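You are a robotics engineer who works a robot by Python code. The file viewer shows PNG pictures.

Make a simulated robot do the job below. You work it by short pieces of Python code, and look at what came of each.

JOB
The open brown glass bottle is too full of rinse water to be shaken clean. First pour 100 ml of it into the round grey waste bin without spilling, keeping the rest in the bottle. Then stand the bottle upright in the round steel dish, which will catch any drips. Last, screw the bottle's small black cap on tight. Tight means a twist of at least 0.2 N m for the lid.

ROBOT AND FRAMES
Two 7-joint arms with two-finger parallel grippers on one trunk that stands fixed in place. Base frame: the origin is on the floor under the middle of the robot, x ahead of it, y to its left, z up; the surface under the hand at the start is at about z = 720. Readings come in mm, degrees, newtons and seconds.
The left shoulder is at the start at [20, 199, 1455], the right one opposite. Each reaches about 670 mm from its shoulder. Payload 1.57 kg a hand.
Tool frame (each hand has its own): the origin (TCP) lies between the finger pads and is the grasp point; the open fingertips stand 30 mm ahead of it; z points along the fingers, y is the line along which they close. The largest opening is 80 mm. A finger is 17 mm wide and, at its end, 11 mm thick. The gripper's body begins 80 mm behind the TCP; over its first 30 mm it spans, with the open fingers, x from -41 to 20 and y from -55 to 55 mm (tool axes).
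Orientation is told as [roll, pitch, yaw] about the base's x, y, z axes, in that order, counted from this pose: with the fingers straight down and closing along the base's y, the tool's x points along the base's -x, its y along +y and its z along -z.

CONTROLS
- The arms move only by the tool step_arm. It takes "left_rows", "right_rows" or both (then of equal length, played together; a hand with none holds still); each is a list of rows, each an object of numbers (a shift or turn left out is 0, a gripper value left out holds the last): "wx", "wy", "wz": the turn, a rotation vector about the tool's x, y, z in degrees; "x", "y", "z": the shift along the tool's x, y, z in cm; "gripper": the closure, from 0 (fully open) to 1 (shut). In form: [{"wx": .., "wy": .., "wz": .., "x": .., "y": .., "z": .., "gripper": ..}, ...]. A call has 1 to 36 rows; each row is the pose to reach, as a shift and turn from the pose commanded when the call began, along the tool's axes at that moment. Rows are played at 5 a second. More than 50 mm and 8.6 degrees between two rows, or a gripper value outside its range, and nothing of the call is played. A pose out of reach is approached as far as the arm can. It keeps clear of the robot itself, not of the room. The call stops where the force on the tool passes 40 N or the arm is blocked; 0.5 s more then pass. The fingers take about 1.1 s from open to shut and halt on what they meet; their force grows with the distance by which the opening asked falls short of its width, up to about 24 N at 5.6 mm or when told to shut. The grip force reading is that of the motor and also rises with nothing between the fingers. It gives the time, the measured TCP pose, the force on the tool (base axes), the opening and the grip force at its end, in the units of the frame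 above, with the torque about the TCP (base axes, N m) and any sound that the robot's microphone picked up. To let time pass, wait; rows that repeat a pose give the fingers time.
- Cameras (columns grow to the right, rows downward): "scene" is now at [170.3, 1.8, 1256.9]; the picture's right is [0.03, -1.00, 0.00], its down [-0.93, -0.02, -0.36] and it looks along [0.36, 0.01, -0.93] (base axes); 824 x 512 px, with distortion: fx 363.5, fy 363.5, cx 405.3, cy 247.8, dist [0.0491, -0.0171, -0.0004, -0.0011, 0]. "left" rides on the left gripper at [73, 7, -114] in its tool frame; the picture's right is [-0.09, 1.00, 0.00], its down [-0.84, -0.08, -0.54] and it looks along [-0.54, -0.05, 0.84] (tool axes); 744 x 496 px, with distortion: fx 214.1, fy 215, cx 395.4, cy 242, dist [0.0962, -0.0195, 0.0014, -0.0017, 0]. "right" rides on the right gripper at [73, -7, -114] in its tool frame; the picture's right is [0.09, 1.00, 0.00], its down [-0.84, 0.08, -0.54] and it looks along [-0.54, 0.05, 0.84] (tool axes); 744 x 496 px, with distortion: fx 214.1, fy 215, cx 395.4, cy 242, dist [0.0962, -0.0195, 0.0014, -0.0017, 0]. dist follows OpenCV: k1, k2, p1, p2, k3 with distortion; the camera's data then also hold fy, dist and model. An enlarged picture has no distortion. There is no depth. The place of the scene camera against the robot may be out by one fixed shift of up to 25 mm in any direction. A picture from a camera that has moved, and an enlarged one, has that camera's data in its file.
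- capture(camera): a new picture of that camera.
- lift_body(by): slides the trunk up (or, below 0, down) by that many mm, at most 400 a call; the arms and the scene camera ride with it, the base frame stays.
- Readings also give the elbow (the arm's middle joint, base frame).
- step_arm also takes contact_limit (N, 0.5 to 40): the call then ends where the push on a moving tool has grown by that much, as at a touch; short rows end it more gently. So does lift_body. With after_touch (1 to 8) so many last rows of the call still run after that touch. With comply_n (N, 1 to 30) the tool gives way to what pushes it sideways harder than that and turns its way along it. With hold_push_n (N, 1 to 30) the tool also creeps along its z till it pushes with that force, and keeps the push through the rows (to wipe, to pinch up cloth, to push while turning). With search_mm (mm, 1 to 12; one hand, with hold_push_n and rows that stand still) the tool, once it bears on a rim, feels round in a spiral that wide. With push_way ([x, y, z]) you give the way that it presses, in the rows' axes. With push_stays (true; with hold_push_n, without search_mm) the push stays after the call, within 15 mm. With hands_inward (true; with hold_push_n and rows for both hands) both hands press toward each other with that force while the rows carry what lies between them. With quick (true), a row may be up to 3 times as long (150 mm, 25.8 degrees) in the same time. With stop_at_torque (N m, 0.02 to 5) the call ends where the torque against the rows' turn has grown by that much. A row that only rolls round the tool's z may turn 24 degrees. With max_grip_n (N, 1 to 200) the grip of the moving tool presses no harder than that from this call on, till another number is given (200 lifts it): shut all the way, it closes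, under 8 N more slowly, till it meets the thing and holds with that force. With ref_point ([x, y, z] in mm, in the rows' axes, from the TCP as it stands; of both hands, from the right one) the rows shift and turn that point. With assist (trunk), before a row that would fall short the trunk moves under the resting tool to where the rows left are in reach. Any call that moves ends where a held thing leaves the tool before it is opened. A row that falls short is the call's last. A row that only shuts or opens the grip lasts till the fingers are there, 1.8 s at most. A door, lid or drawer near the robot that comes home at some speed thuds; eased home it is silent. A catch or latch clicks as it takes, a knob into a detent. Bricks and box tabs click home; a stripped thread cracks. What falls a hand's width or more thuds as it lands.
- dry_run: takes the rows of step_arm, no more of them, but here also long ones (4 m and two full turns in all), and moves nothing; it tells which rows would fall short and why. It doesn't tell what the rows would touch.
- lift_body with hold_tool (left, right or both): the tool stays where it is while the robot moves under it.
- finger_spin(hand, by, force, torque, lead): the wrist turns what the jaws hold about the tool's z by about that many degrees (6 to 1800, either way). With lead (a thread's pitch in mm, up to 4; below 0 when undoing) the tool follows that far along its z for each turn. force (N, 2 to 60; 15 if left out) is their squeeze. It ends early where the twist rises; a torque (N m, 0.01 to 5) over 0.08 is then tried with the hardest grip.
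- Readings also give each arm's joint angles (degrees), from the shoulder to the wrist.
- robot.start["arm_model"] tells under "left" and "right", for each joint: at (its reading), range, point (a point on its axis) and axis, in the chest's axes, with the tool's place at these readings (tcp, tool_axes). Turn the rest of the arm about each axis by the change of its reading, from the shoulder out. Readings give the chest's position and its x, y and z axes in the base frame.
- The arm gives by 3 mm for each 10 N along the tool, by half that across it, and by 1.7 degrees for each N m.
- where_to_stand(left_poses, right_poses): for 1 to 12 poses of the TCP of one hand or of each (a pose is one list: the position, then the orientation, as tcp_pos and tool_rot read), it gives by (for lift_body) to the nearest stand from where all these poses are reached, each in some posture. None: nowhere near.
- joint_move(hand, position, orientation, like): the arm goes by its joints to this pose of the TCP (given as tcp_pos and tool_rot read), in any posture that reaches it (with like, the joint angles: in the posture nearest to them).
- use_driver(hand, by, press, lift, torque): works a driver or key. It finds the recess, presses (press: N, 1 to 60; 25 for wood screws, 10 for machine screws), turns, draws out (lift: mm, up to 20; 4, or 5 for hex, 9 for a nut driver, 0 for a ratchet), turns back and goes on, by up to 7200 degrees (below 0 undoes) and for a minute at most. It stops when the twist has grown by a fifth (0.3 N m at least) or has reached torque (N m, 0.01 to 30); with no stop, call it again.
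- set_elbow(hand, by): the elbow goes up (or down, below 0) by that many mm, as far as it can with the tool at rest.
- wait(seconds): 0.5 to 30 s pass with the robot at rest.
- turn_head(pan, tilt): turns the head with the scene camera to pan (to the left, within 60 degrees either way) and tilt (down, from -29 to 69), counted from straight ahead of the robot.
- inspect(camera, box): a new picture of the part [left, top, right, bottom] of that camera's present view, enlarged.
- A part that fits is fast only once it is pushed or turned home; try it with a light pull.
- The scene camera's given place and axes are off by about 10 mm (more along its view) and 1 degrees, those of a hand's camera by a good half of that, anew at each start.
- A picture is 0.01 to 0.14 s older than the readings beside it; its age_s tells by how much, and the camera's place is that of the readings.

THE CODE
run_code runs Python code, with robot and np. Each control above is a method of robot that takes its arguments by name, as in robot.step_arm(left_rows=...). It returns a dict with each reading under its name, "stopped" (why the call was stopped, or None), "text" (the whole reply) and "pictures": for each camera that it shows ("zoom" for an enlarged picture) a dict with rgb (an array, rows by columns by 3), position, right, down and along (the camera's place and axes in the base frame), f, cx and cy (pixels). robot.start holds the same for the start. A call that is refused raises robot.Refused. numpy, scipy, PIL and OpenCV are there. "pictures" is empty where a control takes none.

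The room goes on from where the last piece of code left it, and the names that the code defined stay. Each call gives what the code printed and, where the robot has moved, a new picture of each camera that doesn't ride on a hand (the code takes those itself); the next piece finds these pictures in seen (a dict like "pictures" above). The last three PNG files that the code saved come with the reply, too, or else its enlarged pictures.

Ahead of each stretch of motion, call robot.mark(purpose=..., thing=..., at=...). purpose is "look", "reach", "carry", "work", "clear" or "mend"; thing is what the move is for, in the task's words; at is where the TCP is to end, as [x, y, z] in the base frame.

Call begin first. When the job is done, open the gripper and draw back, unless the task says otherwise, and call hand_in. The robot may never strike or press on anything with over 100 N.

Request:
begin()

```text
The code runs in /workdir/runs/start0.
time_s: 0.0
left_tcp_pos: [240.3, 24.3, 1087.4]
left_tool_rot: [0.0, 0.1, 0.0]
left_contact_force: [-0.2, 0.5, 0.4]
left_moment: [-0.04, -0.01, 0.0]
left_grip_width: 80.0
left_grasp_force: 0.0
left_joint angles: [5.7, -10.8, -34.3, 104.5, -6.2, -115.2, 32.7]
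left_elbow: [66.4, 139.0, 1226.9]
right_tcp_pos: [277.4, -211.4, 1075.8]
right_tool_rot: [0.1, 0.0, -0.1]
right_contact_force: [0.3, 0.6, -0.4]
right_moment: [0.0, 0.02, 0.0]
right_grip_width: 80.2
right_grasp_force: 0.1
right_joint angles: [16.4, 39.8, -35.3, 109.7, 42.1, -97.5, 39.7]
right_elbow: [96.5, -337.3, 1276.7]
trunk travel left (down, up): [-830.0, 410.0]
chest position: [-0.2, -0.2, 1456.2]
chest axes: [[1.0, 0.0002, 0.0], [-0.0002, 1.0, 0.0], [0.0, 0.0, 1.0]]
head pan, tilt: [1.4, 68.8]
at 0 s; pictures: scene
```

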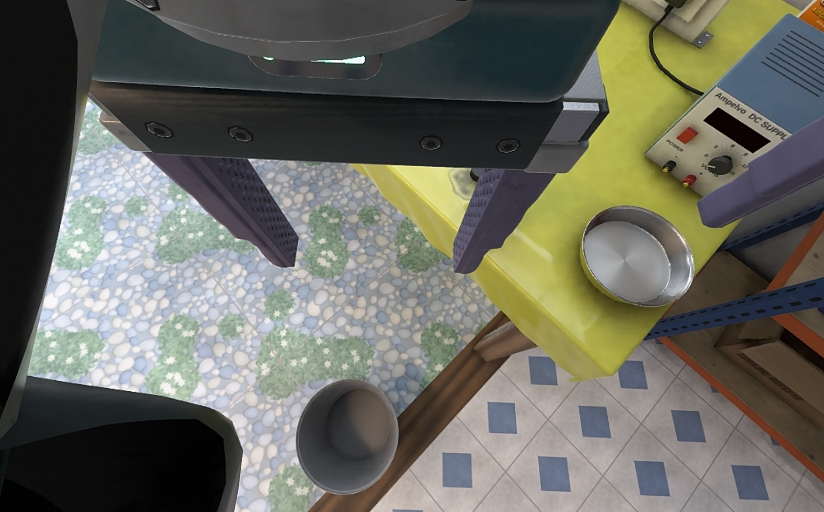

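```python
from PIL import Image
import json
print(robot.start.keys())
print(robot.start['arm_model'])
for c in ['left','right','scene']:
    r=robot.capture(camera=c)
    print(r['text'])
    p=r['pictures'][c]
    print({k:v for k,v in p.items() if k!='rgb'})
    Image.fromarray(p['rgb']).save(f'{c}0.png')
```

```text
dict_keys(['stopped', 'text', 'time_s', 'left_tcp_pos', 'left_tool_rot', 'left_contact_force', 'left_moment', 'left_grip_width', 'left_grasp_force', 'left_joint angles', 'left_elbow', 'right_tcp_pos', 'right_tool_rot', 'right_contact_force', 'right_moment', 'right_grip_width', 'right_grasp_force', 'right_joint angles', 'right_elbow', 'trunk travel left (down, up)', 'chest position', 'chest axes', 'head pan, tilt', 'pictures', 'arm_model'])
{'left': {'at': [5.67, -10.76, -34.29, 104.5, -6.21, -115.16, 32.72], 'range': [[-66.0, 170.0], [-23.0, 147.0], [-147.0, 147.0], [2.0, 144.0], [-164.0, 164.0], [-115.0, 115.0], [-172.0, 172.0]], 'point': [[20.0, 137.8, 0.0], [20.0, 198.9, 0.0], [27.0, 185.5, -70.2], [64.5, 139.8, -229.0], [126.1, 96.8, -222.5], [240.4, 23.4, -158.7], [240.4, 23.4, -213.7]], 'axis': [[0.0, -1.0, 0.0], [0.9951, 0.0, 0.0987], [-0.097, 0.1867, 0.9776], [-0.5758, -0.8117, 0.0979], [-0.7617, 0.489, -0.4251], [-0.5403, -0.8415, 0.0], [0.0001, -0.0001, 1.0]], 'slides': [False, False, False, False, False, False, False], 'tcp': [240.4, 23.4, -368.7], 'tool_axes': [[-1.0, -0.0003, 0.0001], [-0.0003, 1.0, 0.0001], [-0.0001, 0.0001, -1.0]]}, 'right': {'at': [16.43, 39.81, -35.32, 109.67, 42.05, -97.53, 39.71], 'range': [[-66.0, 170.0], [-23.0, 147.0], [-147.0, 147.0], [2.0, 144.0], [-164.0, 164.0], [-115.0, 115.0], [-172.0, 172.0]], 'point': [[20.0, -137.8, 0.0], [20.0, -198.9, 0.0], [35.6, -244.9, -52.9], [95.2, -340.5, -179.5], [162.3, -307.6, -189.5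], [276.7, -212.4, -169.9], [276.7, -212.4, -224.9]], 'axis': [[0.0, -1.0, 0.0], [-0.9592, 0.0, -0.2828], [0.2172, -0.6403, -0.7368], [0.4069, -0.6267, 0.6646], [0.7624, 0.6338, 0.1309], [0.6392, -0.7691, 0.0007], [0.0004, -0.0006, -1.0]], 'slides': [False, False, False, False, False, False, False], 'tcp': [276.8, -212.5, -379.9], 'tool_axes': [[-1.0, -0.0004, -0.0004], [-0.0004, 1.0, -0.0006], [0.0004, -0.0006, -1.0]]}}
taken
{'position': array([ 168. ,   30.3, 1200.4]), 'right': array([9.130e-02, 9.958e-01, 8.000e-04]), 'down': array([ 0.8369, -0.0771,  0.5419]), 'along': array([ 0.5397, -0.0489, -0.8404]), 'f': 214.1, 'cx': 395.4, 'cy': 242.0, 'fy': 215.0, 'dist': array([ 0.0962, -0.0195,  0.0014, -0.0017,  0.    ]), 'model': 'radial', 'age_s': 0.014}
taken
{'position': array([ 203.3, -219.4, 1190.2]), 'right': array([-9.360e-02,  9.956e-01, -6.000e-04]), 'down': array([0.8372, 0.079 , 0.5413]), 'along': array([ 0.539 ,  0.0501, -0.8408]), 'f': 214.1, 'cx': 395.4, 'cy': 242.0, 'fy': 215.0, 'dist': array([ 0.0962, -0.0195,  0.0014, -0.0017,  0.    ]), 'model': 'radial', 'age_s': 0.036}
taken
{'position': array([ 170.3,    1.8, 1256.9]), 'right': array([ 0.0255, -0.9997,  0.    ]), 'down': array([-0.9317, -0.0237, -0.3624]), 'along': array([ 0.3622,  0.0092, -0.932 ]), 'f': 363.5, 'cx': 405.3, 'cy': 247.8, 'fy': 363.5, 'dist': array([ 0.0491, -0.0171, -0.0004, -0.0011,  0.    ]), 'model': 'radial', 'age_s': 0.043}
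at 0 s; pictures: left0.png, right0.png, scene0.png
```

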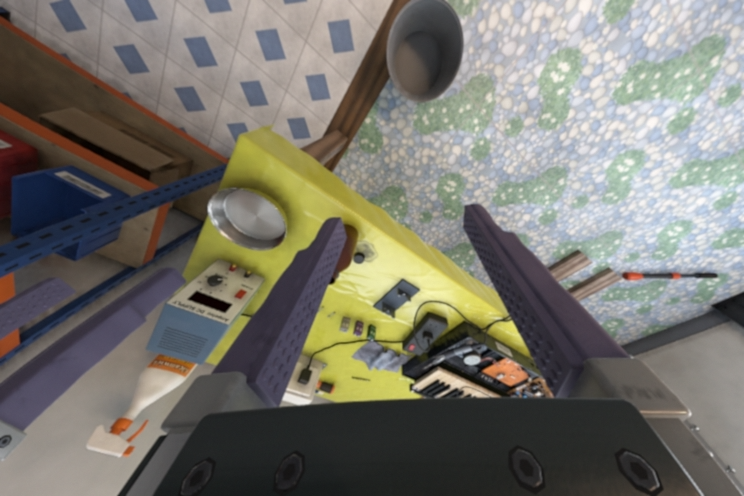

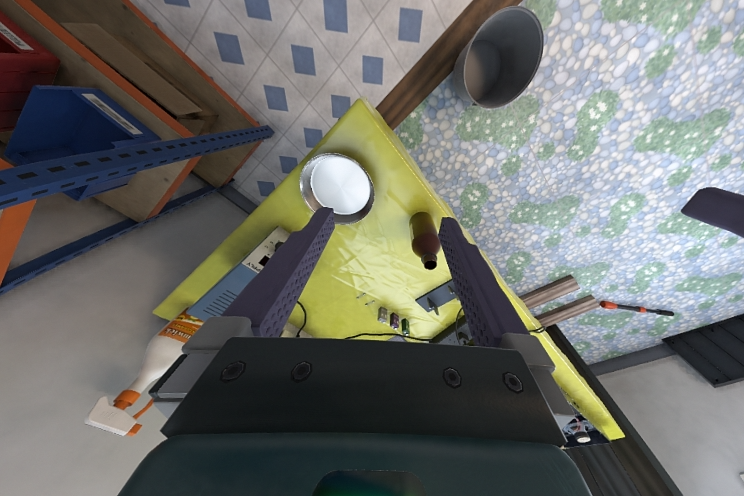

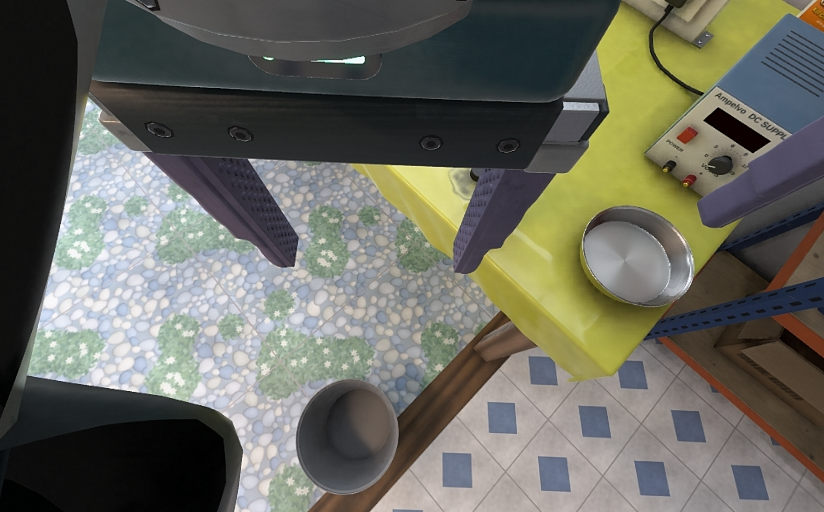

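```python
import cv2
from scipy.spatial.transform import Rotation as Rot
def ray(p,u,v):
    if 'dist' in p and p.get('dist') is not None:
        K=np.array([[p['f'],0,p['cx']],[0,p.get('fy',p['f']),p['cy']],[0,0,1.]])
        xy=cv2.undistortPointsIter(np.array([[[u,v]]],float),K,np.array(p['dist'],float),None,None,(cv2.TERM_CRITERIA_COUNT|cv2.TERM_CRITERIA_EPS,100,1e-9))[0,0]
    else:
        xy=[(u-p['cx'])/p['f'],(v-p['cy'])/p.get('fy',p['f'])]
    d=np.array(p['right'])*xy[0]+np.array(p['down'])*xy[1]+np.array(p['along'])
    return np.array(p['position'],float),d/np.linalg.norm(d)
def onz(p,u,v,z):
    o,d=ray(p,u,v); return o+d*(z-o[2])/d[2]
def proj(p,X):
    X=np.atleast_2d(np.array(X,float))-np.array(p['position'])
    c=np.stack([X@np.array(p['right']),X@np.array(p['down']),X@np.array(p['along'])],1)
    K=np.array([[p['f'],0,p['cx']],[0,p.get('fy',p['f']),p['cy']],[0,0,1.]])
    dist=np.array(p['dist'],float) if p.get('dist') is not None else np.zeros(5)
    return cv2.projectPoints(c,np.zeros(3),np.zeros(3),K,dist)[0][:,0]
def tri(*rays):
    A=np.zeros((3,3));b=np.zeros(3)
    for o,d in rays:
        M=np.eye(3)-np.outer(d,d);A+=M;b+=M@o
    X=np.linalg.solve(A,b)
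    return X,[np.linalg.norm(np.cross(X-o,d)) for o,d in rays]
P0={c:robot.capture(camera=c)['pictures'][c] for c in ['left','right','scene']}
def zoom(c,box,name):
    r=robot.inspect(camera=c,box=box); p=r['pictures']['zoom']; Image.fromarray(p['rgb']).save(name+'.png'); return p
zr=zoom('right',[380,190,480,290],'zr')
zl=zoom('left',[300,200,420,300],'zl')
zs=zoom('scene',[420,120,560,230],'zs')
print({k:v for k,v in zr.items() if k!='rgb'},zr['rgb'].shape)
```

```text
{'position': array([ 203.3, -219.4, 1190.2]), 'right': array([-9.360e-02,  9.956e-01, -6.000e-04]), 'down': array([0.8372, 0.079 , 0.5413]), 'along': array([ 0.539 ,  0.0501, -0.8408]), 'f': 1081.2, 'cx': 199.8, 'cy': 260.1, 'age_s': 0.036} (500, 744, 3)
at 0 s; pictures: zr.png, zl.png, zs.png
```

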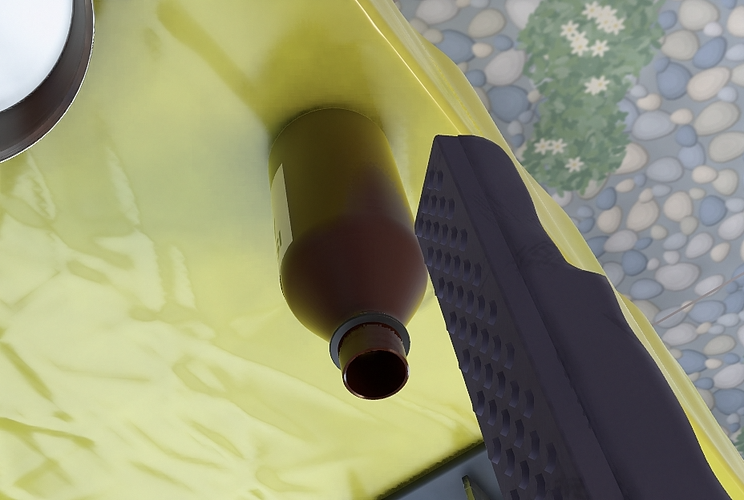

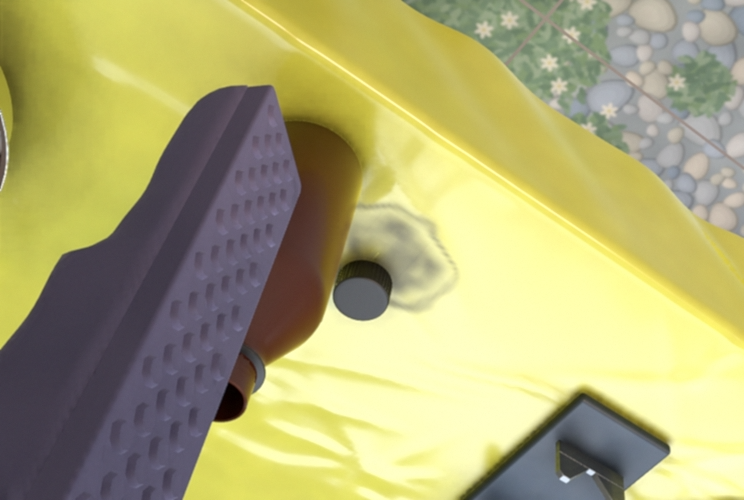

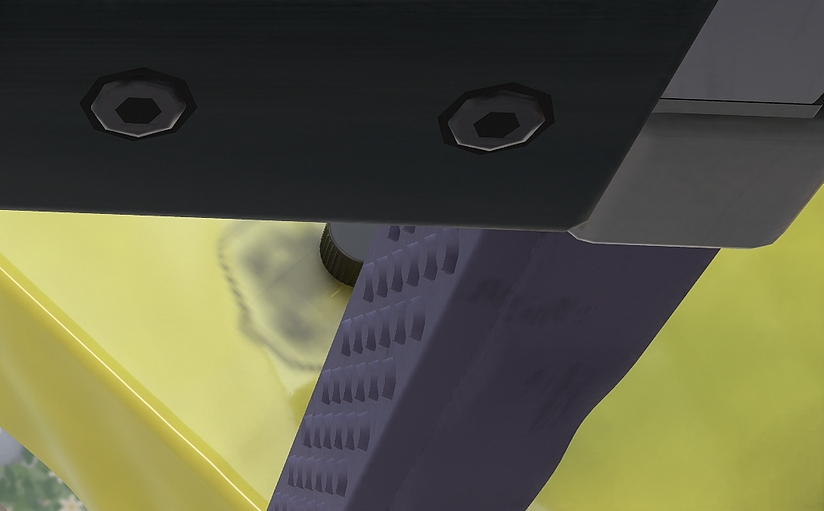

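```python
np.set_printoptions(precision=1,suppress=True,linewidth=150)
print('mouth',tri(ray(zr,376,374),ray(zl,224,402)))
print('cap top z735',onz(zl,361,298,738), onz(zl,333,298,738),onz(zl,389,298,738))
print('bottle base far edge',onz(zr,320,106,720),onz(zr,270,160,720),onz(zr,385,135,720))
for c,uv in [('scene',(637,256)),('left',(247,217)),('right',(337,187))]:
    print(c,onz(P0[c],*uv,750))
print('dish',tri(ray(P0['scene'],637,256),ray(P0['left'],247,217),ray(P0['right'],337,187)))
print('bin',tri(ray(P0['scene'],347,436),ray(P0['left'],425,48),ray(P0['right'],503,57)))
zb1=zoom('scene',[270,365,430,505],'zb1')
zb2=zoom('right',[430,0,570,120],'zb2')
zd=zoom('scene',[560,190,720,320],'zd')
```

```text
mouth (array([ 457.1, -128.4,  869.8]), [np.float64(2.9552739521278233), np.float64(2.9552739521277593)])
cap top z735 [ 511.3 -100.6  738. ] [ 509.9 -115.5  738. ] [512.6 -85.6 738. ]
bottle base far edge [ 412.9 -142.8  720. ] [ 443.6 -162.7  720. ] [ 425.  -109.3  720. ]
scene [ 363.  -332.2  750. ]
left [ 360.3 -320.4  750. ]
right [ 362.1 -326.5  750. ]
dish (array([ 363.1, -328.3,  746.7]), [np.float64(5.060677727362124), np.float64(4.18729425289482), np.float64(1.0095263273737791)])
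bin (array([ 48.6, 152.2, 152.4]), [np.float64(5.603096319589363), np.float64(11.758533240403407), np.float64(6.702216953176884)])
at 0 s; pictures: zb1.png, zb2.png, zd.png
```

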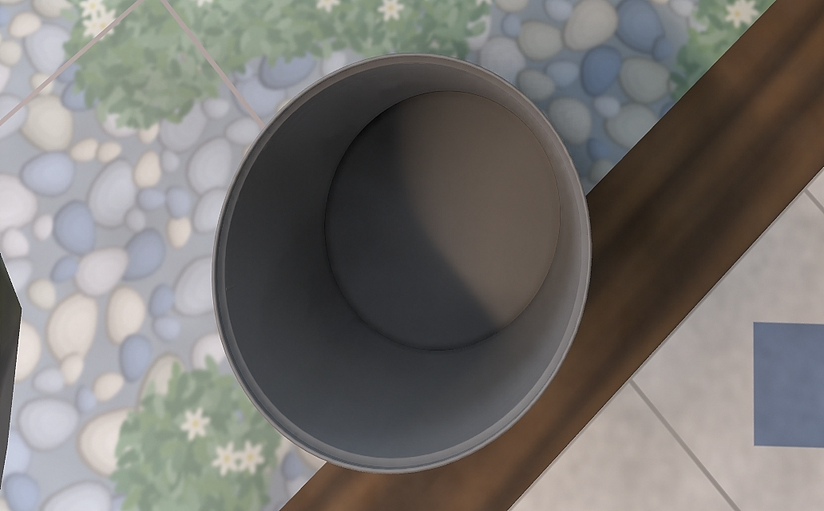

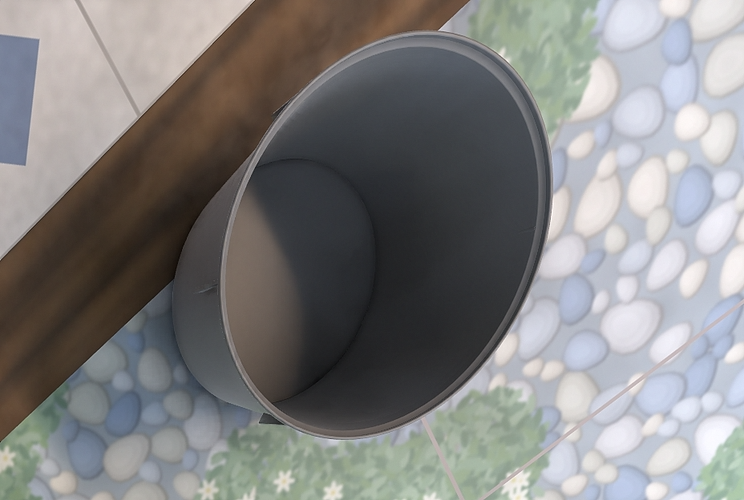

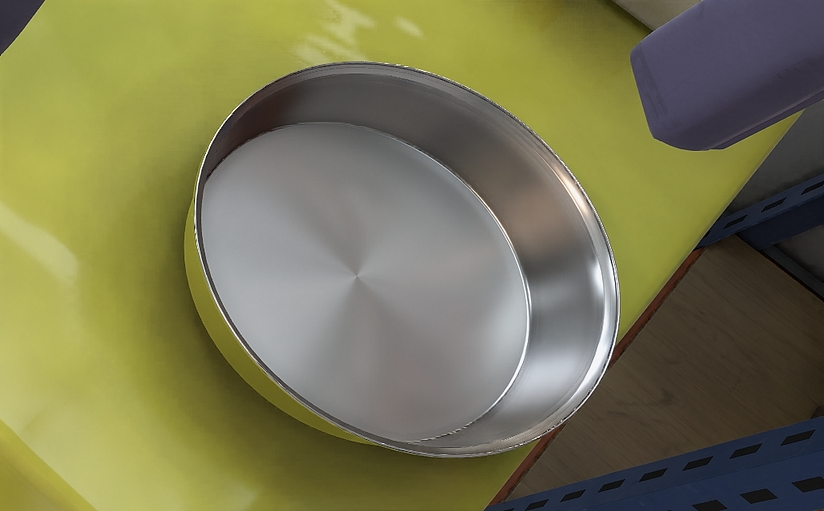

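```python
from scipy.optimize import least_squares
def fitcircle(obs,x0,fixz=None):
    def res(x):
        out=[]
        z=x[3] if fixz is None else fixz
        for p,pts in obs:
            for u,v in pts:
                X=onz(p,u,v,z); out.append(np.hypot(X[0]-x[0],X[1]-x[1])-x[2])
        return out
    s=least_squares(res,x0); return s.x,np.std(s.fun)
b1=[(214,280),(236,175),(300,95),(418,55),(520,92),(577,180),(591,255),(565,365),(490,448),(400,473),(300,448),(235,370)]
b2=[(220,290),(238,195),(290,105),(360,48),(430,31),(505,62),(545,130),(552,200),(525,300),(460,388),(400,427),(335,439),(270,412),(232,355)]
print(fitcircle([(zb1,b1),(zb2,b2)],[50,150,120,250]))
for z in (200,250,300): print(z,fitcircle([(zb1,b1)],[50,150,120,z],z),fitcircle([(zb2,b2)],[50,150,120,z],z))
bb=[(325,228),(345,150),(400,100),(450,91),(520,120),(560,210),(535,295),(440,350),(365,320)]
print('bottom',fitcircle([(zb1,bb)],[50,150,100,5],5))
d1=[(195,215),(215,135),(280,77),(360,62),(470,90),(560,160),(610,245),(620,310),(590,400),(520,445),(450,457),(350,430),(260,360),(210,280)]
d2=[(203,190),(250,140),(320,123),(400,140),(480,200),(520,265),(530,320),(505,395),(420,440)]
for z in (745,750,755,760):print(z,fitcircle([(zd,d1)],[360,-330,70,z],z))
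print(fitcircle([(zd,d2)],[360,-330,70,722],722), onz(zd,357,276,722))
zb3=zoom('left',[360,0,500,110],'zb3')
zd2=zoom('right',[280,140,400,235],'zd2')
zd3=zoom('left',[190,170,310,260],'zd3')
```

```text
(array([ 63.7, 155.6, 136. , 146.5]), np.float64(4.500620229462025))
200 (array([ 62.9, 147.4, 131.1, 200. ]), np.float64(0.7811321055944709)) (array([ 75.9, 137.1, 127.3, 200. ]), np.float64(0.4758024260756732))
250 (array([ 68. , 140.5, 124.9, 250. ]), np.float64(0.7441781802700526)) (array([ 82.3, 119.1, 120.9, 250. ]), np.float64(0.45177685406096685))
300 (array([ 73.1, 133.6, 118.7, 300. ]), np.float64(0.7072242518575236)) (array([ 88.7, 101.1, 114.5, 300. ]), np.float64(0.4277512821596563))
bottom (array([ 72.8, 144.1,  97.7,   5. ]), np.float64(0.6047896934595482))
745 (array([ 369.3, -337.1,   78.7,  745. ]), np.float64(0.8960839866484502))
750 (array([ 367.3, -333.8,   77.9,  750. ]), np.float64(0.8873314571252412))
755 (array([ 365.4, -330.5,   77.1,  755. ]), np.float64(0.878578928058117))
760 (array([ 363.5, -327.2,   76.4,  760. ]), np.float64(0.8698263976665875))
(array([ 366. , -330.7,   66. ,  722. ]), np.float64(0.5044162168340486)) [ 366.1 -330.9  722. ]
at 0 s; pictures: zb3.png, zd2.png, zd3.png
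```

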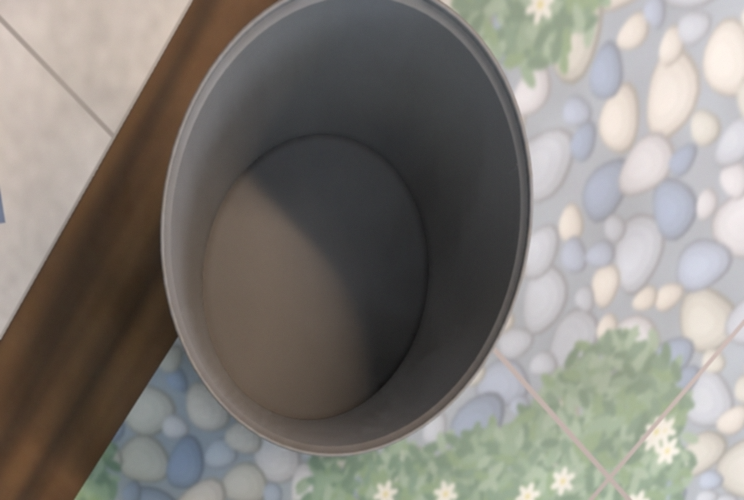

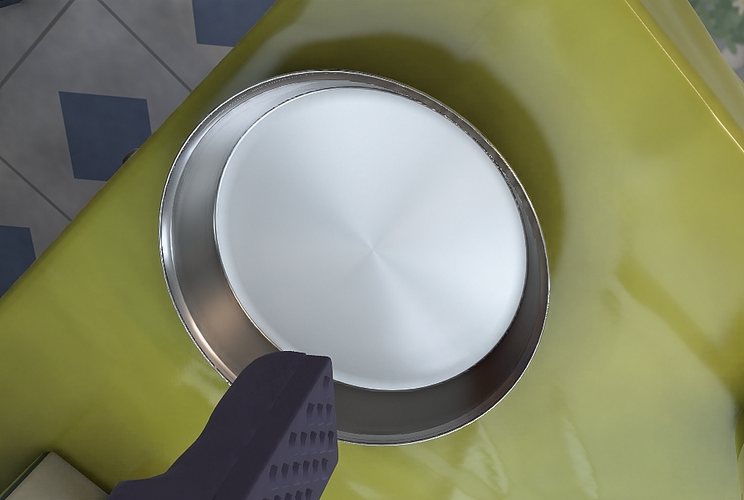

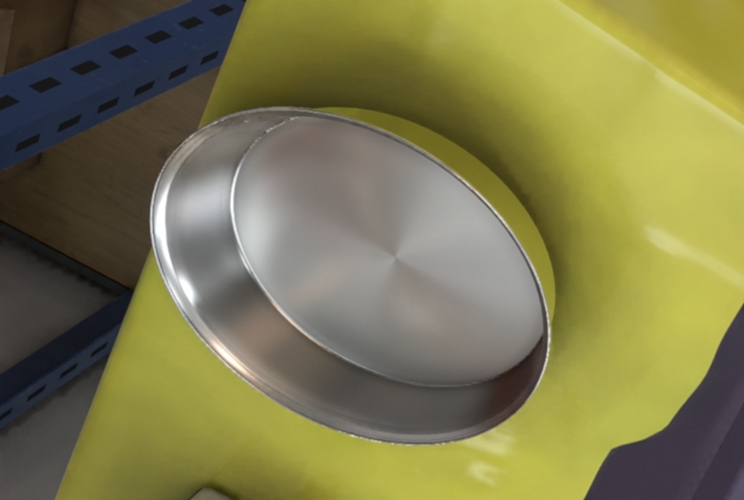

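```python
print('bin right bottom',fitcircle([(zb2,[(255,168),(300,159),(345,185),(375,250),(365,320),(320,385),(280,402)])],[50,150,100,5],5))
print('bin left bottom',fitcircle([(zb3,[(202,290),(230,195),(275,148),(322,134),(385,162),(428,260),(405,355),(350,410),(300,419),(235,382)])],[50,150,100,5],5))
for z in (200,250): print('bin left rim',fitcircle([(zb3,[(161,240),(185,115),(240,30),(470,15),(515,85),(533,190),(500,335),(420,428),(325,455),(240,425),(180,345)])],[50,150,100,z],z))
print('dish centre',onz(zd2,374,251,722),onz(zd3,395,259,722),tri(ray(zd2,374,251),ray(zd3,395,259)),tri(ray(zd2,374,251),ray(zd,357,276)))
print('base',fitcircle([(zr,[(268,160),(272,140),(287,120),(305,109),(325,105),(355,111),(380,127)])],[445,-130,30,720],720))
for z in (860,870,880,890): print(fitcircle([(zr,[(342,377),(352,357),(375,349),(398,354),(409,372),(400,392),(377,400),(353,394)])],[445,-130,12,z],z))
S=P0['scene'];Rr=P0['right'];L=P0['left']
print('table corner',onz(S,612,375,720),onz(Rr,361,98,720),onz(L,241,135,720))
print('table front edge',onz(S,390,168,720),onz(Rr,440,205,720),onz(Rr,615,437,720))
print('table side edge',onz(S,735,225,720),onz(Rr,153,312,720))
print('supply',onz(S,645,155,720),onz(S,700,197,720), tri(ray(S,717,87),ray(L,232,321)))
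print('shelf post foot',onz(S,648,330,0),onz(Rr,272,131,0))
print('shelf post',[onz(S,824,293,z) for z in (400,500,600)])
print(robot.capture(camera='scene').keys())
```

```text
bin right bottom (array([ 89. , 111.7,  96.5,   5. ]), np.float64(1.5708194721183408))
bin left bottom (array([ 66.8, 137.8,  96.4,   5. ]), np.float64(0.6927150626556285))
bin left rim (array([ 57.9, 143. , 131.5, 200. ]), np.float64(1.436001729883812))
bin left rim (array([ 63.4, 137.4, 124.9, 250. ]), np.float64(1.3642303519738541))
dish centre [ 373.5 -324.2  722. ] [ 372.5 -320.   722. ] (array([ 376.3, -326. ,  713.8]), [np.float64(0.20798748521838548), np.float64(0.207987485218418)]) (array([ 362.8, -319.6,  741.3]), [np.float64(3.480781656568075), np.float64(3.4807816565682312)])
base (array([ 440.8, -134.9,   29.3,  720. ]), np.float64(0.4628585632378529))
(array([ 461.5, -126.4,   13. ,  860. ]), np.float64(0.2658878881875127))
(array([ 453.7, -129.3,   12.6,  870. ]), np.float64(0.25783555967311483))
(array([ 445.9, -132.1,   12.2,  880. ]), np.float64(0.249783231118289))
(array([ 438.1, -134.9,   11.8,  890. ]), np.float64(0.24173090308285652))
table corner [ 198.5 -282.   720. ] [ 208.2 -280.4  720. ] [ 204.4 -272.2  720. ]
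table front edge [526.1  37.3 720. ] [392.8 -97.1 720. ] [1554.1 1019.   720. ]
table side edge [ 430.8 -513.8  720. ] [ 815.8 -883.1  720. ]
supply [ 561. -402.  720.] [ 480.2 -473.   720. ] (array([ 691.2, -526.5,  747.6]), [np.float64(9.250824703206412), np.float64(9.25082470320657)])
shelf post foot [ 383.6 -807.8    0. ] [ 393.5 -795.3    0. ]
shelf post [array([ 414.4, -973.5,  400. ]), array([ 385.9, -859.6,  500. ]), array([ 357.4, -745.8,  600. ])]
dict_keys(['stopped', 'text', 'taken', 'pictures'])
at 0 s; pictures: none, as the robot has not moved
```

```python
AM=robot.start['arm_model']
R0=np.array([[-1,0,0],[0,1,0],[0,0,-1.]])
def rpy2R(rpy): return Rot.from_euler('xyz',rpy,degrees=True).as_matrix()@R0
def R2rpy(R): return Rot.from_matrix(R@R0.T).as_euler('xyz',degrees=True)
def side(az,pitch,camup):
    a,p=np.radians([az,pitch])
    z=np.array([np.cos(a)*np.cos(p),np.sin(a)*np.cos(p),-np.sin(p)])
    y=np.array([-np.sin(a),np.cos(a),0])
    if camup: y=-y
    return np.stack([np.cross(y,z),y,z],1)
def fk(h,q,chest):
    m=AM[h];R=np.eye(3);t=np.zeros(3);pts=[]
    for i in range(7):
        p=np.array(m['point'][i]);pts.append(R@p+t+chest)
        Ri=cv2.Rodrigues(np.array(m['axis'][i])/np.linalg.norm(m['axis'][i])*np.radians(q[i]-m['at'][i]))[0]
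        t=t+R@(p-Ri@p);R=R@Ri
    return R@np.array(m['tcp'])+t+chest,R@np.array(m['tool_axes']).T,np.array(pts)
def pose(p,R): return [float(v) for v in list(p)+list(R2rpy(R))]
import time
t=time.time()
for pos in ([370,-325,800],[360,-300,800],[355,-285,800]):
  for az in (-75,):
    for pitch in (0,15):
      for cu in (True,False):
        r=robot.where_to_stand(left_poses=[pose(pos,side(az,pitch,cu))])
        print(pos,az,pitch,cu,r['text'])
print(time.time()-t)
```

```text
code6:26: UserWarning: Gimbal lock detected. Setting third angle to zero since it is not possible to uniquely determine all angles.
  r=robot.where_to_stand(left_poses=[pose(pos,side(az,pitch,cu))])
[370, -325, 800] -75 0 True by: -700.0
[370, -325, 800] -75 0 False by: -700.0
[370, -325, 800] -75 15 True by: None
[370, -325, 800] -75 15 False by: None
[360, -300, 800] -75 0 True by: -600.0
[360, -300, 800] -75 0 False by: -600.0
[360, -300, 800] -75 15 True by: -700.0
[360, -300, 800] -75 15 False by: -700.0
[355, -285, 800] -75 0 True by: -600.0
[355, -285, 800] -75 0 False by: -600.0
[355, -285, 800] -75 15 True by: -600.0
[355, -285, 800] -75 15 False by: None
0.7216105461120605
at 0 s; pictures: scene
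```

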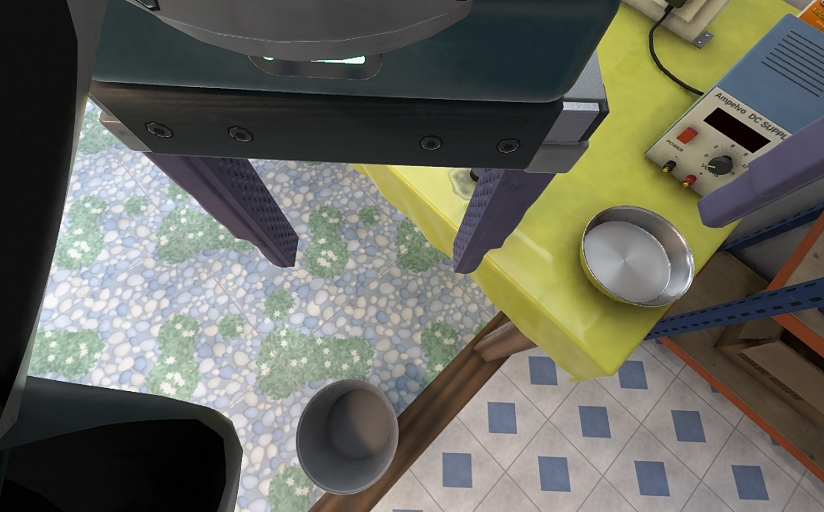

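```python
import warnings; warnings.filterwarnings('ignore')
LIM=np.array(AM['left']['range'])
def ik(h,p,R,Hs,q0,marg=2,wq=0.01):
    ch=np.array([0,0,Hs])
    q0=np.clip(np.array(q0,float),LIM[:,0]+marg+.01,LIM[:,1]-marg-.01)
    def res(q):
        t,Rq,_=fk(h,q,ch)
        return np.r_[t-p,np.degrees(Rot.from_matrix(Rq@R.T).as_rotvec())*4,wq*(q-q0)]
    s=least_squares(res,q0,bounds=(LIM[:,0]+marg,LIM[:,1]-marg),max_nfev=80)
    return s.x,np.linalg.norm(s.fun[:6])
rng=np.random.default_rng(0)
def ikall(h,p,R,Hs,n=12,marg=2):
    out=[]
    for i in range(n):
        q,e=ik(h,np.array(p,float),R,Hs,rng.uniform(LIM[:,0],LIM[:,1]),marg,0.002)
        out.append((e,q))
    out.sort(key=lambda a:a[0]);return out
print([ (q4,round(np.linalg.norm(fk('left',[0,0,0,q4,0,0,0],np.zeros(3))[2][5]-np.array([20,198.9,0])))) for q4 in (2,10,20,30,40,60,90,120,144)])
for Hs in (800,850,900):
  for pos in ([370,-325,800],[360,-305,800]):
    for az in (-65,-75,-85):
        o=ikall('left',pos,side(az,3,True),Hs,3)
        print(Hs,pos,az,round(o[0][0],1),o[0][1])
r=robot.dry_run(left_rows=[{'z':2}]);print(r)
```

```text
[(2, 461), (10, 463), (20, 462), (30, 458), (40, 450), (60, 425), (90, 363), (120, 276), (144, 193)]
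800 [370, -325, 800] -65 6.2 [ 92.3 -21.  -90.   63.5  11.8 -19.4 -99. ]
800 [370, -325, 800] -75 4.2 [  92.1  -21.   -90.    54.6   79.6   -3.5 -167.6]
800 [370, -325, 800] -85 13.1 [ 91.8 -21.  -90.   46.7 -10.8  16.5 -77.9]
800 [360, -305, 800] -65 0.0 [  70.9  -21.   -66.1   72.4   22.9  -31.1 -144.3]
800 [360, -305, 800] -75 6.0 [ 69.5 -21.  -58.6  63.9  63.5 -26.1 170. ]
800 [360, -305, 800] -85 0.0 [ 91.8 -17.6 -89.6  51.9 -12.8  16.  -76.1]
850 [370, -325, 800] -65 6.8 [ 81.5 -21.  -90.   62.8  -1.8 -18.7 -96. ]
850 [370, -325, 800] -75 186.4 [ 83.9 -21.  145.    4.  -54.5 -72.6  81.1]
850 [370, -325, 800] -85 14.8 [  87.6  -21.   -98.5   47.  -162.   -16.2   74.1]
850 [360, -305, 800] -65 0.8 [  59.9  -21.   -65.9   71.5 -162.    26.7   29.6]
850 [360, -305, 800] -75 0.0 [ 87.5 -15.7 -97.1  64.5 145.    6.5 126. ]
850 [360, -305, 800] -85 0.0 [ 73.2 -19.5 -72.1  50.7 125.1 -21.7 118.3]
900 [370, -325, 800] -65 9.7 [ 71.3 -21.  -90.   59.9 -17.3 -16.  -90.3]
900 [370, -325, 800] -75 9.1 [  73.3  -21.   -90.    51.9 -140.2   -2.1   34.1]
900 [370, -325, 800] -85 18.6 [  74.9  -21.   -90.    44.7   -5.2   17.1 -100.1]
900 [360, -305, 800] -65 3.1 [  50.6  -21.   -65.1   67.7 -162.    19.9   20.2]
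900 [360, -305, 800] -75 0.0 [ 65.1 -17.2 -78.8  60.   70.1  -6.3 170. ]
900 [360, -305, 800] -85 0.0 [  78.2  -20.3  -97.5   44.6   14.3   20.1 -112. ]
{'stopped': None, 'text': 'every row is in reach', 'every row is in reach': '', 'pictures': {}}
at 0 s; pictures: scene
```

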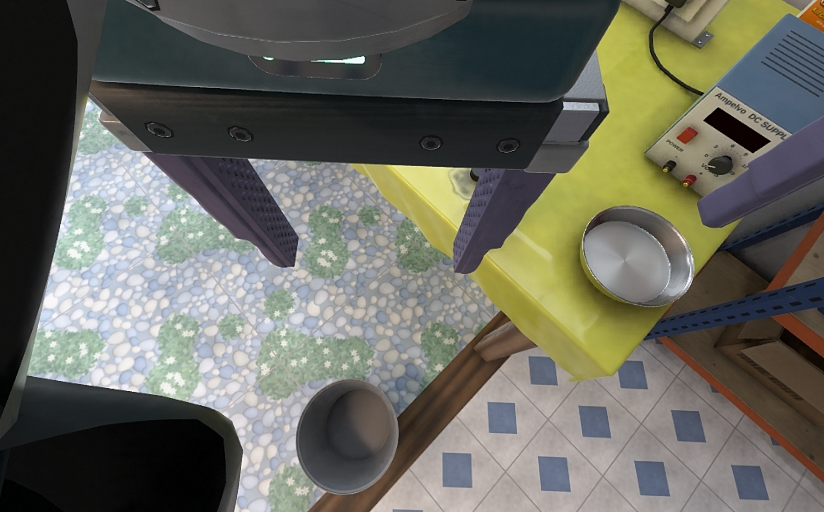

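```python
def down(yaw,lean=0,az=None):
    # fingers down, leaning by lean so that tips point toward azimuth az
    R=rpy2R([0,0,yaw]); az=yaw if az is None else az
    a=np.radians(az)
    return Rot.from_rotvec(np.radians(-lean)*np.array([-np.sin(a),np.cos(a),0])).as_matrix()@R
for Hs in (860,900):
    print('Hs',Hs)
    for e,q in ikall('right',[365,-306,902],down(0),Hs,8)[:4]: print(' screw',round(e,1),q,fk('right',q,np.array([0,0,Hs]))[2][3])
    for e,q in ikall('right',[365,-306,925],down(0),Hs,6)[:2]: print(' above',round(e,1),q,fk('right',q,np.array([0,0,Hs]))[2][3])
    for lean in (15,20,25):
        for e,q in ikall('right',[505,-102,753],down(11,lean),Hs,6)[:2]: print(' cap',lean,round(e,1),q,fk('right',q,np.array([0,0,Hs]))[2][3])
print(robot.where_to_stand(left_poses=[pose([362,-298,800],side(-75,3,True))],right_poses=[pose([365,-306,902],down(0))])['text'])
for lean in (0,10,15,20,25):
    print(lean,robot.where_to_stand(right_poses=[pose([505,-102,753],down(11,lean))])['text'])
```

```text
Hs 860
 screw 0.0 [130.5  -9.  100.6  49.   56.4 113.  136.9] [ 205.9 -186.8 1012.3]
 screw 0.0 [ 140.4   33.7 -126.9   49.   123.7 -113.     8.6] [ 166.3 -314.2 1012.4]
 screw 0.0 [130.5  -9.  100.6  49.   56.4 113.  136.9] [ 205.9 -186.7 1012.3]
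 screw 0.0 [130.5  -9.  100.6  49.   56.4 113.  136.9] [ 205.9 -186.7 1012.3]
 above 14.3 [ -36.2  145.    53.7   51.4  -56.5  113.  -170. ] [ 155.4 -318.8 1018.8]
 above 14.3 [ -36.2  145.    53.5   51.3  123.6 -113.     9.8] [ 155.4 -318.8 1018.8]
 cap 15 0.0 [ 85.5 -21.   28.7  39.7 147.8 104.9 169.5] [ 249.  -124.9  865.2]
 cap 15 0.0 [ 112.3    5.3 -120.7   39.7  121.   -76.2   17.9] [ 247.4 -198.7  938.8]
 cap 20 0.0 [  76.8  -21.    18.    55.1  -24.  -108.5  -11. ] [ 246.  -120.8  832.4]
 cap 20 0.0 [ 108.1   14.7 -102.8   55.1  -80.7   75.9 -151.1] [ 248.  -234.8  928.2]
 cap 25 0.0 [ 70.4 -21.   13.2  66.1 159.5 109.  168.6] [ 241.  -118.8  808.5]
 cap 25 0.0 [ 107.7   20.  -101.1   66.2  -87.3   71.8 -144.1] [ 244.1 -256.6  926.3]
Hs 900
 screw 0.0 [ 126.1  -15.3   98.7   63.6 -121.  -106.4  -50.1] [ 214.3 -160.7 1036.8]
 screw 0.0 [ 130.7   44.2 -107.7   63.5  110.8 -113.    19. ] [ 168.3 -347.9 1017.2]
 screw 0.0 [ 122.7  -15.6   92.1   63.6 -116.1 -109.5  -51.9] [ 220.4 -159.7 1027.4]
 screw 0.0 [ 136.3  -11.9  118.9   63.6 -136.9  -97.6  -42.9] [ 194.2 -171.9 1063.8]
 above 0.0 [ 137.5   38.5 -119.5   55.9  118.4 -112.3   13.4] [ 165.4 -330.1 1039.9]
 above 0.0 [ 140.7   -6.9  127.4   56.  -145.4 -100.   -36.6] [ 184.3 -190.7 1075.7]
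 cap 15 0.0 [ 76.6 -21.   22.8  46.2 152.1 103.6 169.3] [ 246.4 -122.7  870.8]
 cap 15 0.0 [ 89.2   9.4 -68.2  46.2  68.1 -91.   22.8] [ 260.1 -213.9  906.3]
 cap 20 0.0 [ 106.7   15.5 -110.4   59.3  101.6  -67.8   31.5] [ 249.8 -239.2  959.3]
 cap 20 0.0 [ 80.   11.7 -53.2  59.4  52.8 -95.4  25.2] [ 257.6 -226.9  874.1]
 cap 25 0.0 [  63.   -21.    11.7   69.5  -19.7 -105.3  -11.8] [ 232.4 -118.2  820.6]
 cap 25 0.0 [ 105.9   20.5 -107.6   69.5  -87.4   64.4 -141. ] [ 246.  -259.5  956.3]
by: None
0 by: None
10 by: None
15 by: None
20 by: -500.0
25 by: -500.0
at 0 s; pictures: scene
```

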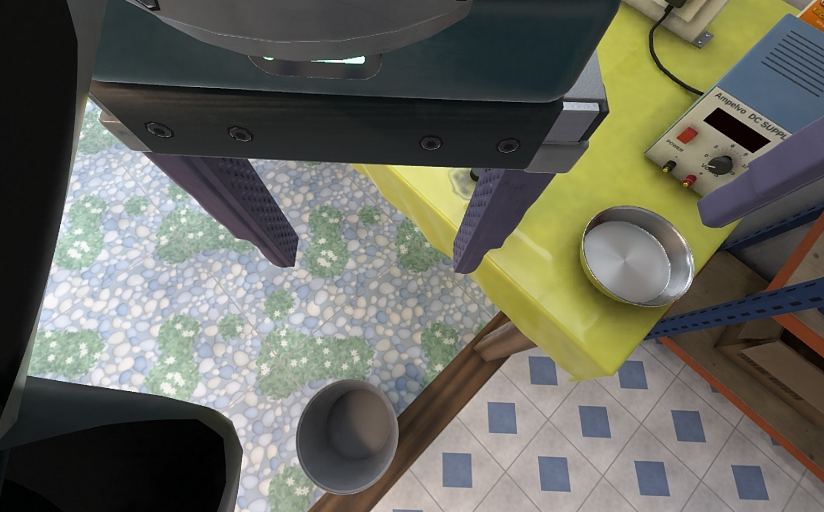

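```python
def feas(h,p,R,Hs):
    pp=np.array(p,float)+[0,0,1456.2-Hs]
    r=robot.where_to_stand(**{h+'_poses':[pose(pp,R)]})
    return r['by']==0
HS=list(range(850,1021,20))
print(HS)
for pos in ([358,-288,810],[362,-298,810],[348,-292,810]):
  for az in (-68,-75,-82):
    for pitch in (5,12):
        print(pos,az,pitch,''.join('#' if feas('left',pos,side(az,pitch,True),H) else '.' for H in HS))
for z in (900,925):
    for lean in (0,20):
        print('R',z,lean,''.join('#' if feas('right',[361,-298,z],down(0,lean,-15),H) else '.' for H in HS))
```

```text
[850, 870, 890, 910, 930, 950, 970, 990, 1010]
[358, -288, 810] -68 5 ####.....
[358, -288, 810] -68 12 ..###....
[358, -288, 810] -75 5 ####.....
[358, -288, 810] -75 12 ####.....
[358, -288, 810] -82 5 ###......
[358, -288, 810] -82 12 ####.....
[362, -298, 810] -68 5 ####.....
[362, -298, 810] -68 12 ..###....
[362, -298, 810] -75 5 ####.....
[362, -298, 810] -75 12 #####....
[362, -298, 810] -82 5 ###......
[362, -298, 810] -82 12 ####.....
[348, -292, 810] -68 5 ####.....
[348, -292, 810] -68 12 ..##.....
[348, -292, 810] -75 5 ####.....
[348, -292, 810] -75 12 ####.....
[348, -292, 810] -82 5 ###......
[348, -292, 810] -82 12 ####.....
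R 900 0 ........#
R 900 20 .........
R 925 0 .........
R 925 20 .........
at 0 s; pictures: scene
```

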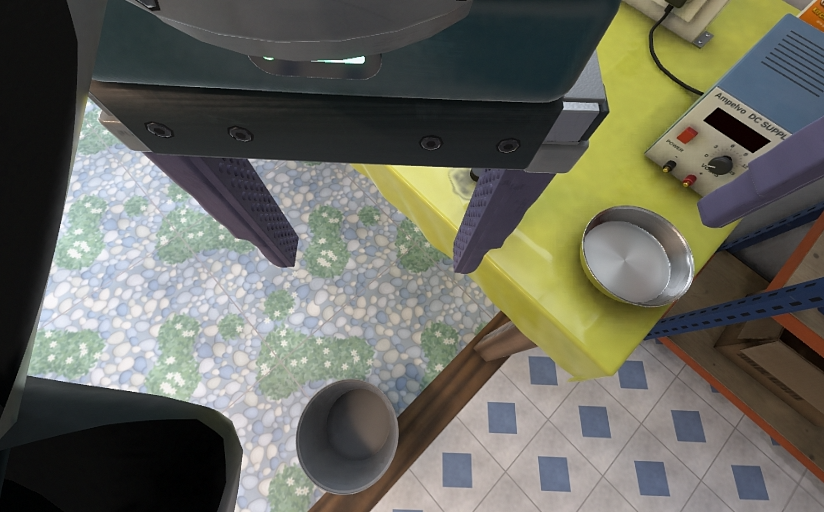

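```python
CUR={h:(np.array(robot.start[h+'_tcp_pos'],float),rpy2R(robot.start[h+'_tool_rot'])) for h in ('left','right')}
def row(cur,p,R,g=None):
    p0,Rc=cur
    d=Rc.T@(np.array(p,float)-p0)/10; w=np.degrees(Rot.from_matrix(Rc.T@R).as_rotvec())
    r=dict(x=float(d[0]),y=float(d[1]),z=float(d[2]),wx=float(w[0]),wy=float(w[1]),wz=float(w[2]))
    if g is not None:r['gripper']=float(g)
    return r
for Hs in (900,930,960,990,1020):
    dz=np.array([0,0,1456.2-Hs])
    print(Hs,'R',robot.dry_run(right_rows=[row(CUR['right'],np.array([361,-298,902])+dz,down(0))])['text'])
for Hs in (930,960,990,1020):
    for pos,pitch in (([358,-288,805],10),([358,-288,805],15),([358,-288,805],20)):
        o=min([ik('left',np.array(pos),side(az,pitch,True),Hs,[70,-18,-90,55,0,-10,-100],1,0.002)+(az,) for az in (-68,-75)],key=lambda a:a[1])
        print(Hs,pitch,o)
```

```text
900 R right hand would fall short: row 1 (row 1: the arm would meet the robot's body; short by 152.0 mm and 0.0 degrees; the last pose is in reach with the trunk moved by 150.0 mm; with assist the robot looks for a place from which the rows are in reach)
930 R right hand would fall short: row 1 (row 1: the arm would meet the robot's body; short by 115.0 mm and 0.0 degrees; the last pose is in reach with the trunk moved by 100.0 mm; with assist the robot looks for a place from which the rows are in reach)
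960 R right hand would fall short: row 1 (row 1: the arm would meet the robot's body; short by 77.0 mm and 0.0 degrees; the last pose is in reach with the trunk moved by 50.0 mm; with assist the robot looks for a place from which the rows are in reach)
990 R right hand would fall short: row 1 (row 1: the arm would meet the robot's body; short by 37.0 mm and 0.0 degrees; the last pose is in reach with the trunk moved by 50.0 mm; with assist the robot looks for a place from which the rows are in reach)
1020 R every row is in reach
930 10 (array([ 78.2, -12.5, -97.5,  66.4,   2. ,  -5.3, -99.8]), np.float64(4.0652421277412114e-05), -75)
930 15 (array([  84. ,  -14.3, -100.8,   71.7,   12.6,  -18.8, -101.1]), np.float64(7.87364196487193e-05), -68)
930 20 (array([  93.3,  -16.9, -107.7,   70.4,   24.5,  -17. ,  -99.4]), np.float64(0.0001321933567522811), -68)
960 10 (array([  71.2,  -13.4,  -95.6,   62.1,   -2.6,   -2.7, -102.8]), np.float64(1.6669163253403193e-05), -75)
960 15 (array([  80.3,  -14.9, -104. ,   62.9,    5.3,   -4.2,  -97.5]), np.float64(5.741614632066141e-05), -75)
960 20 (array([  86.1,  -17.2, -107.2,   67.8,   18.3,  -16.7, -100.3]), np.float64(0.00010165821159160319), -68)
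990 10 (array([  64.2,  -15. ,  -92.9,   56.1,   -6.5,    1.2, -106.8]), np.float64(3.877591924364556e-05), -75)
990 15 (array([  73.1,  -15.9, -102.2,   57.8,    0.5,   -1.7, -100.2]), np.float64(3.2248182683745396e-05), -75)
990 20 (array([  79.1,  -17.8, -106.7,   63.8,   12.2,  -15.3, -101. ]), np.float64(7.574195565875552e-05), -68)
1020 10 (array([  57.6,  -17.6,  -89.5,   47.8,   -8.8,    6.7, -112.8]), np.float64(0.00010359004391542291), -75)
1020 15 (array([  62.7,  -16.9,  -96.6,   57.4,   -6.2,  -10.5, -104.6]), np.float64(2.3937639290887644e-05), -68)
1020 20 (array([  72. ,  -18.8, -105.7,   58.3,    6. ,  -12.6, -101.8]), np.float64(4.872279156240494e-05), -68)
at 0 s; pictures: scene
```

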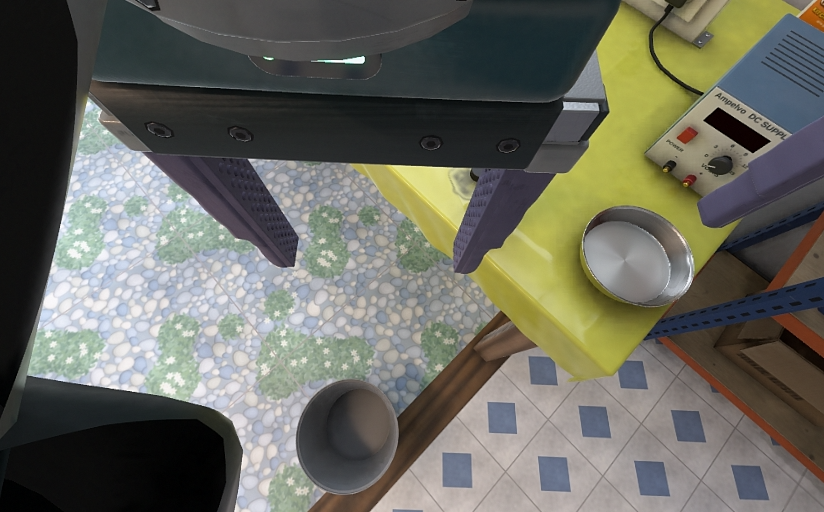

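```python
from scipy.spatial.transform import Slerp
def seq(h,poses,Hs):
    dz=np.array([0,0,1456.2-Hs])
    return [row(CUR[h],np.array(p,float)+dz,R) for p,R in poses]
for Hs in (1000,1020,1040,1060):
  for pitch in (15,22):
    dz=np.array([0,0,1456.2-Hs])
    print(Hs,pitch,robot.where_to_stand(left_poses=[pose(np.array([358,-288,805])+dz,side(-70,pitch,True))],right_poses=[pose(np.array([361,-298,902])+dz,down(0))])['text'],
      ik('left',np.array([358,-288,805]),side(-70,pitch,True),Hs,[70,-18,-90,55,0,-10,-100],1,0.002))
    Lp=[([240,24,Hs-369],down(0)),([380,-80,760],side(-40,50,False)),([400,-170,805],side(-55,pitch,False)),([358,-288,805],side(-70,pitch,False))]
    Rp=[([300,-400,850],down(0)),([300,-400,870],down(45)),([300,-400,870],down(90)),([361,-298,902],down(90))]
    print('   ',robot.dry_run(left_rows=seq('left',Lp,Hs),right_rows=seq('right',Rp,Hs))['text'])
```

```text
1000 15 by: None (array([  68.6,  -15.9,  -99.3,   60.4,   -1.3,   -9.8, -102.9]), np.float64(1.8257951179112106e-05))
    left hand would fall short: row 2 (row 2: the arm would meet the robot's body; short by 192.0 mm and 50.0 degrees; the last pose is in reach with the trunk moved by -100.0 mm; with assist the robot looks for a place from which the rows are in reach)
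right hand would fall short: row 4 (row 4: the arm would meet the robot's body; short by 69.0 mm and 0.0 degrees; the last pose is in reach with the trunk moved by 50.0 mm; with assist the robot looks for a place from which the rows are in reach)
1000 22 by: None (array([  81.6,  -19.5, -111.5,   60.5,   14.3,  -10.6,  -98. ]), np.float64(0.00010163195019983155))
    left hand would fall short: row 2 (row 2: the arm would meet the robot's body; short by 192.0 mm and 50.0 degrees; the last pose is in reach with the trunk moved by -50.0 mm; with assist the robot looks for a place from which the rows are in reach)
right hand would fall short: row 4 (row 4: the arm would meet the robot's body; short by 69.0 mm and 0.0 degrees; the last pose is in reach with the trunk moved by 50.0 mm; with assist the robot looks for a place from which the rows are in reach)
1020 15 by: None (array([  63.7,  -16.9,  -97.4,   55.9,   -5.2,   -7. , -104.7]), np.float64(1.8058372734482953e-05))
    left hand would fall short: row 2 (row 2: the arm would meet the robot's body; short by 175.0 mm and 48.0 degrees; the last pose is in reach with the trunk moved by -100.0 mm; with assist the robot looks for a place from which the rows are in reach)
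1020 22 by: None (array([  76.7,  -20.2, -111. ,   56.8,   10.4,   -9.1,  -98.8]), np.float64(8.669922807477961e-05))
    left hand would fall short: row 2 (row 2: the arm would meet the robot's body; short by 175.0 mm and 48.0 degrees; the last pose is in reach with the trunk moved by -100.0 mm; with assist the robot looks for a place from which the rows are in reach)
1040 15 by: None (array([  58.6,  -18.5,  -94.5,   50.2,   -8.8,   -3.3, -107.5]), np.float64(6.148902756979805e-05))
    left hand would fall short: row 2, 4 (row 2: the arm would meet the robot's body; short by 157.0 mm and 45.0 degrees; the last pose is in reach with the trunk moved by -100.0 mm; with assist the robot looks for a place from which the rows are in reach)
1040 22 by: None (array([  71.7,  -21.1, -110.1,   52. ,    6.3,   -6.9,  -99.6]), np.float64(7.594804323042874e-05))
    left hand would fall short: row 2 (row 2: the arm would meet the robot's body; short by 157.0 mm and 45.0 degrees; the last pose is in reach with the trunk moved by -100.0 mm; with assist the robot looks for a place from which the rows are in reach)
1060 15 by: None (array([  53.5,  -20.9,  -90.5,   42.8,  -11.2,    1.5, -112.4]), np.float64(0.00013659671082468961))
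    left hand would fall short: row 4 (row 4: the arm would meet the robot's body; short by 30.0 mm and 4.0 degrees; the last pose is in reach with the trunk moved by -150.0 mm; with assist the robot looks for a place from which the rows are in reach)
1060 22 by: None (array([  64.3,  -22. , -104.3,   46. ,   27.9,   -4.4, -131.7]), np.float64(0.005365897436676969))
    left hand would fall short: row 4 (row 4: the arm would meet the robot's body; short by 58.0 mm and 7.0 degrees; the last pose is in reach with the trunk moved by -150.0 mm; with assist the robot looks for a place from which the rows are in reach)
at 0 s; pictures: scene
```

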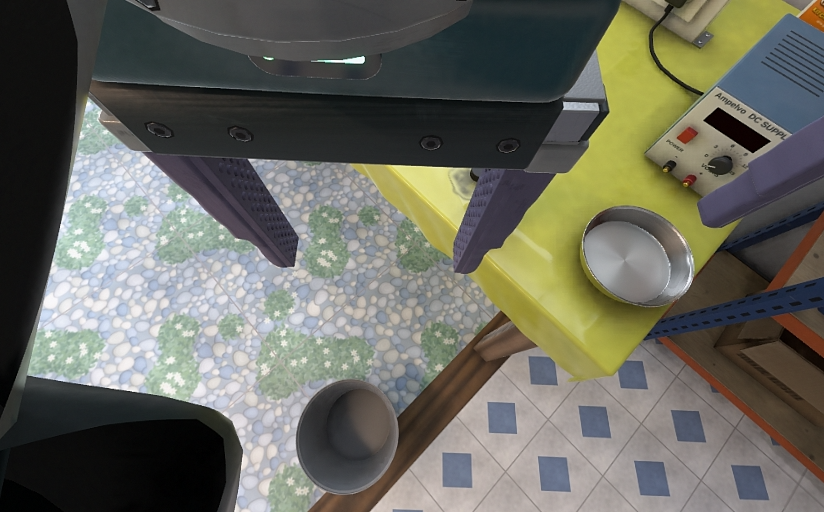

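```python
def zmax(h,xy,R,lo=-300,hi=150):
    if not feas(h,[*xy,1456.2+lo],R,1456.2): return None
    for i in range(7):
        m=(lo+hi)/2
        if feas(h,[*xy,1456.2+m],R,1456.2): lo=m
        else: hi=m
    return round(lo)
t=time.time()
for xy in ([300,-298],[345,-300],[361,-298],[380,-298],[400,-298],[371,-325],[440,-298],[361,-200]):
    print(xy,[zmax('right',xy,R) for R in (down(0),down(90),down(-90),down(0,10,-15),down(0,20,-15),down(0,30,-15),down(0,20,75))])
print(time.time()-t)
```

```text
[300, -298] [-163, -163, -163, -173, -163, -145, -128]
[345, -300] [-128, -124, -124, -152, -163, -145, -68]
[361, -298] [-100, -100, -100, -135, -159, -145, None]
[380, -298] [None, None, None, -79, -142, -145, None]
[400, -298] [None, None, None, -96, -96, -142, None]
[371, -325] [None, None, None, -103, -145, -145, None]
[440, -298] [None, None, None, None, -96, -36, None]
[361, -200] [-121, -128, -121, -138, -152, -145, -100]
18.073493480682373
at 0 s; pictures: scene
```

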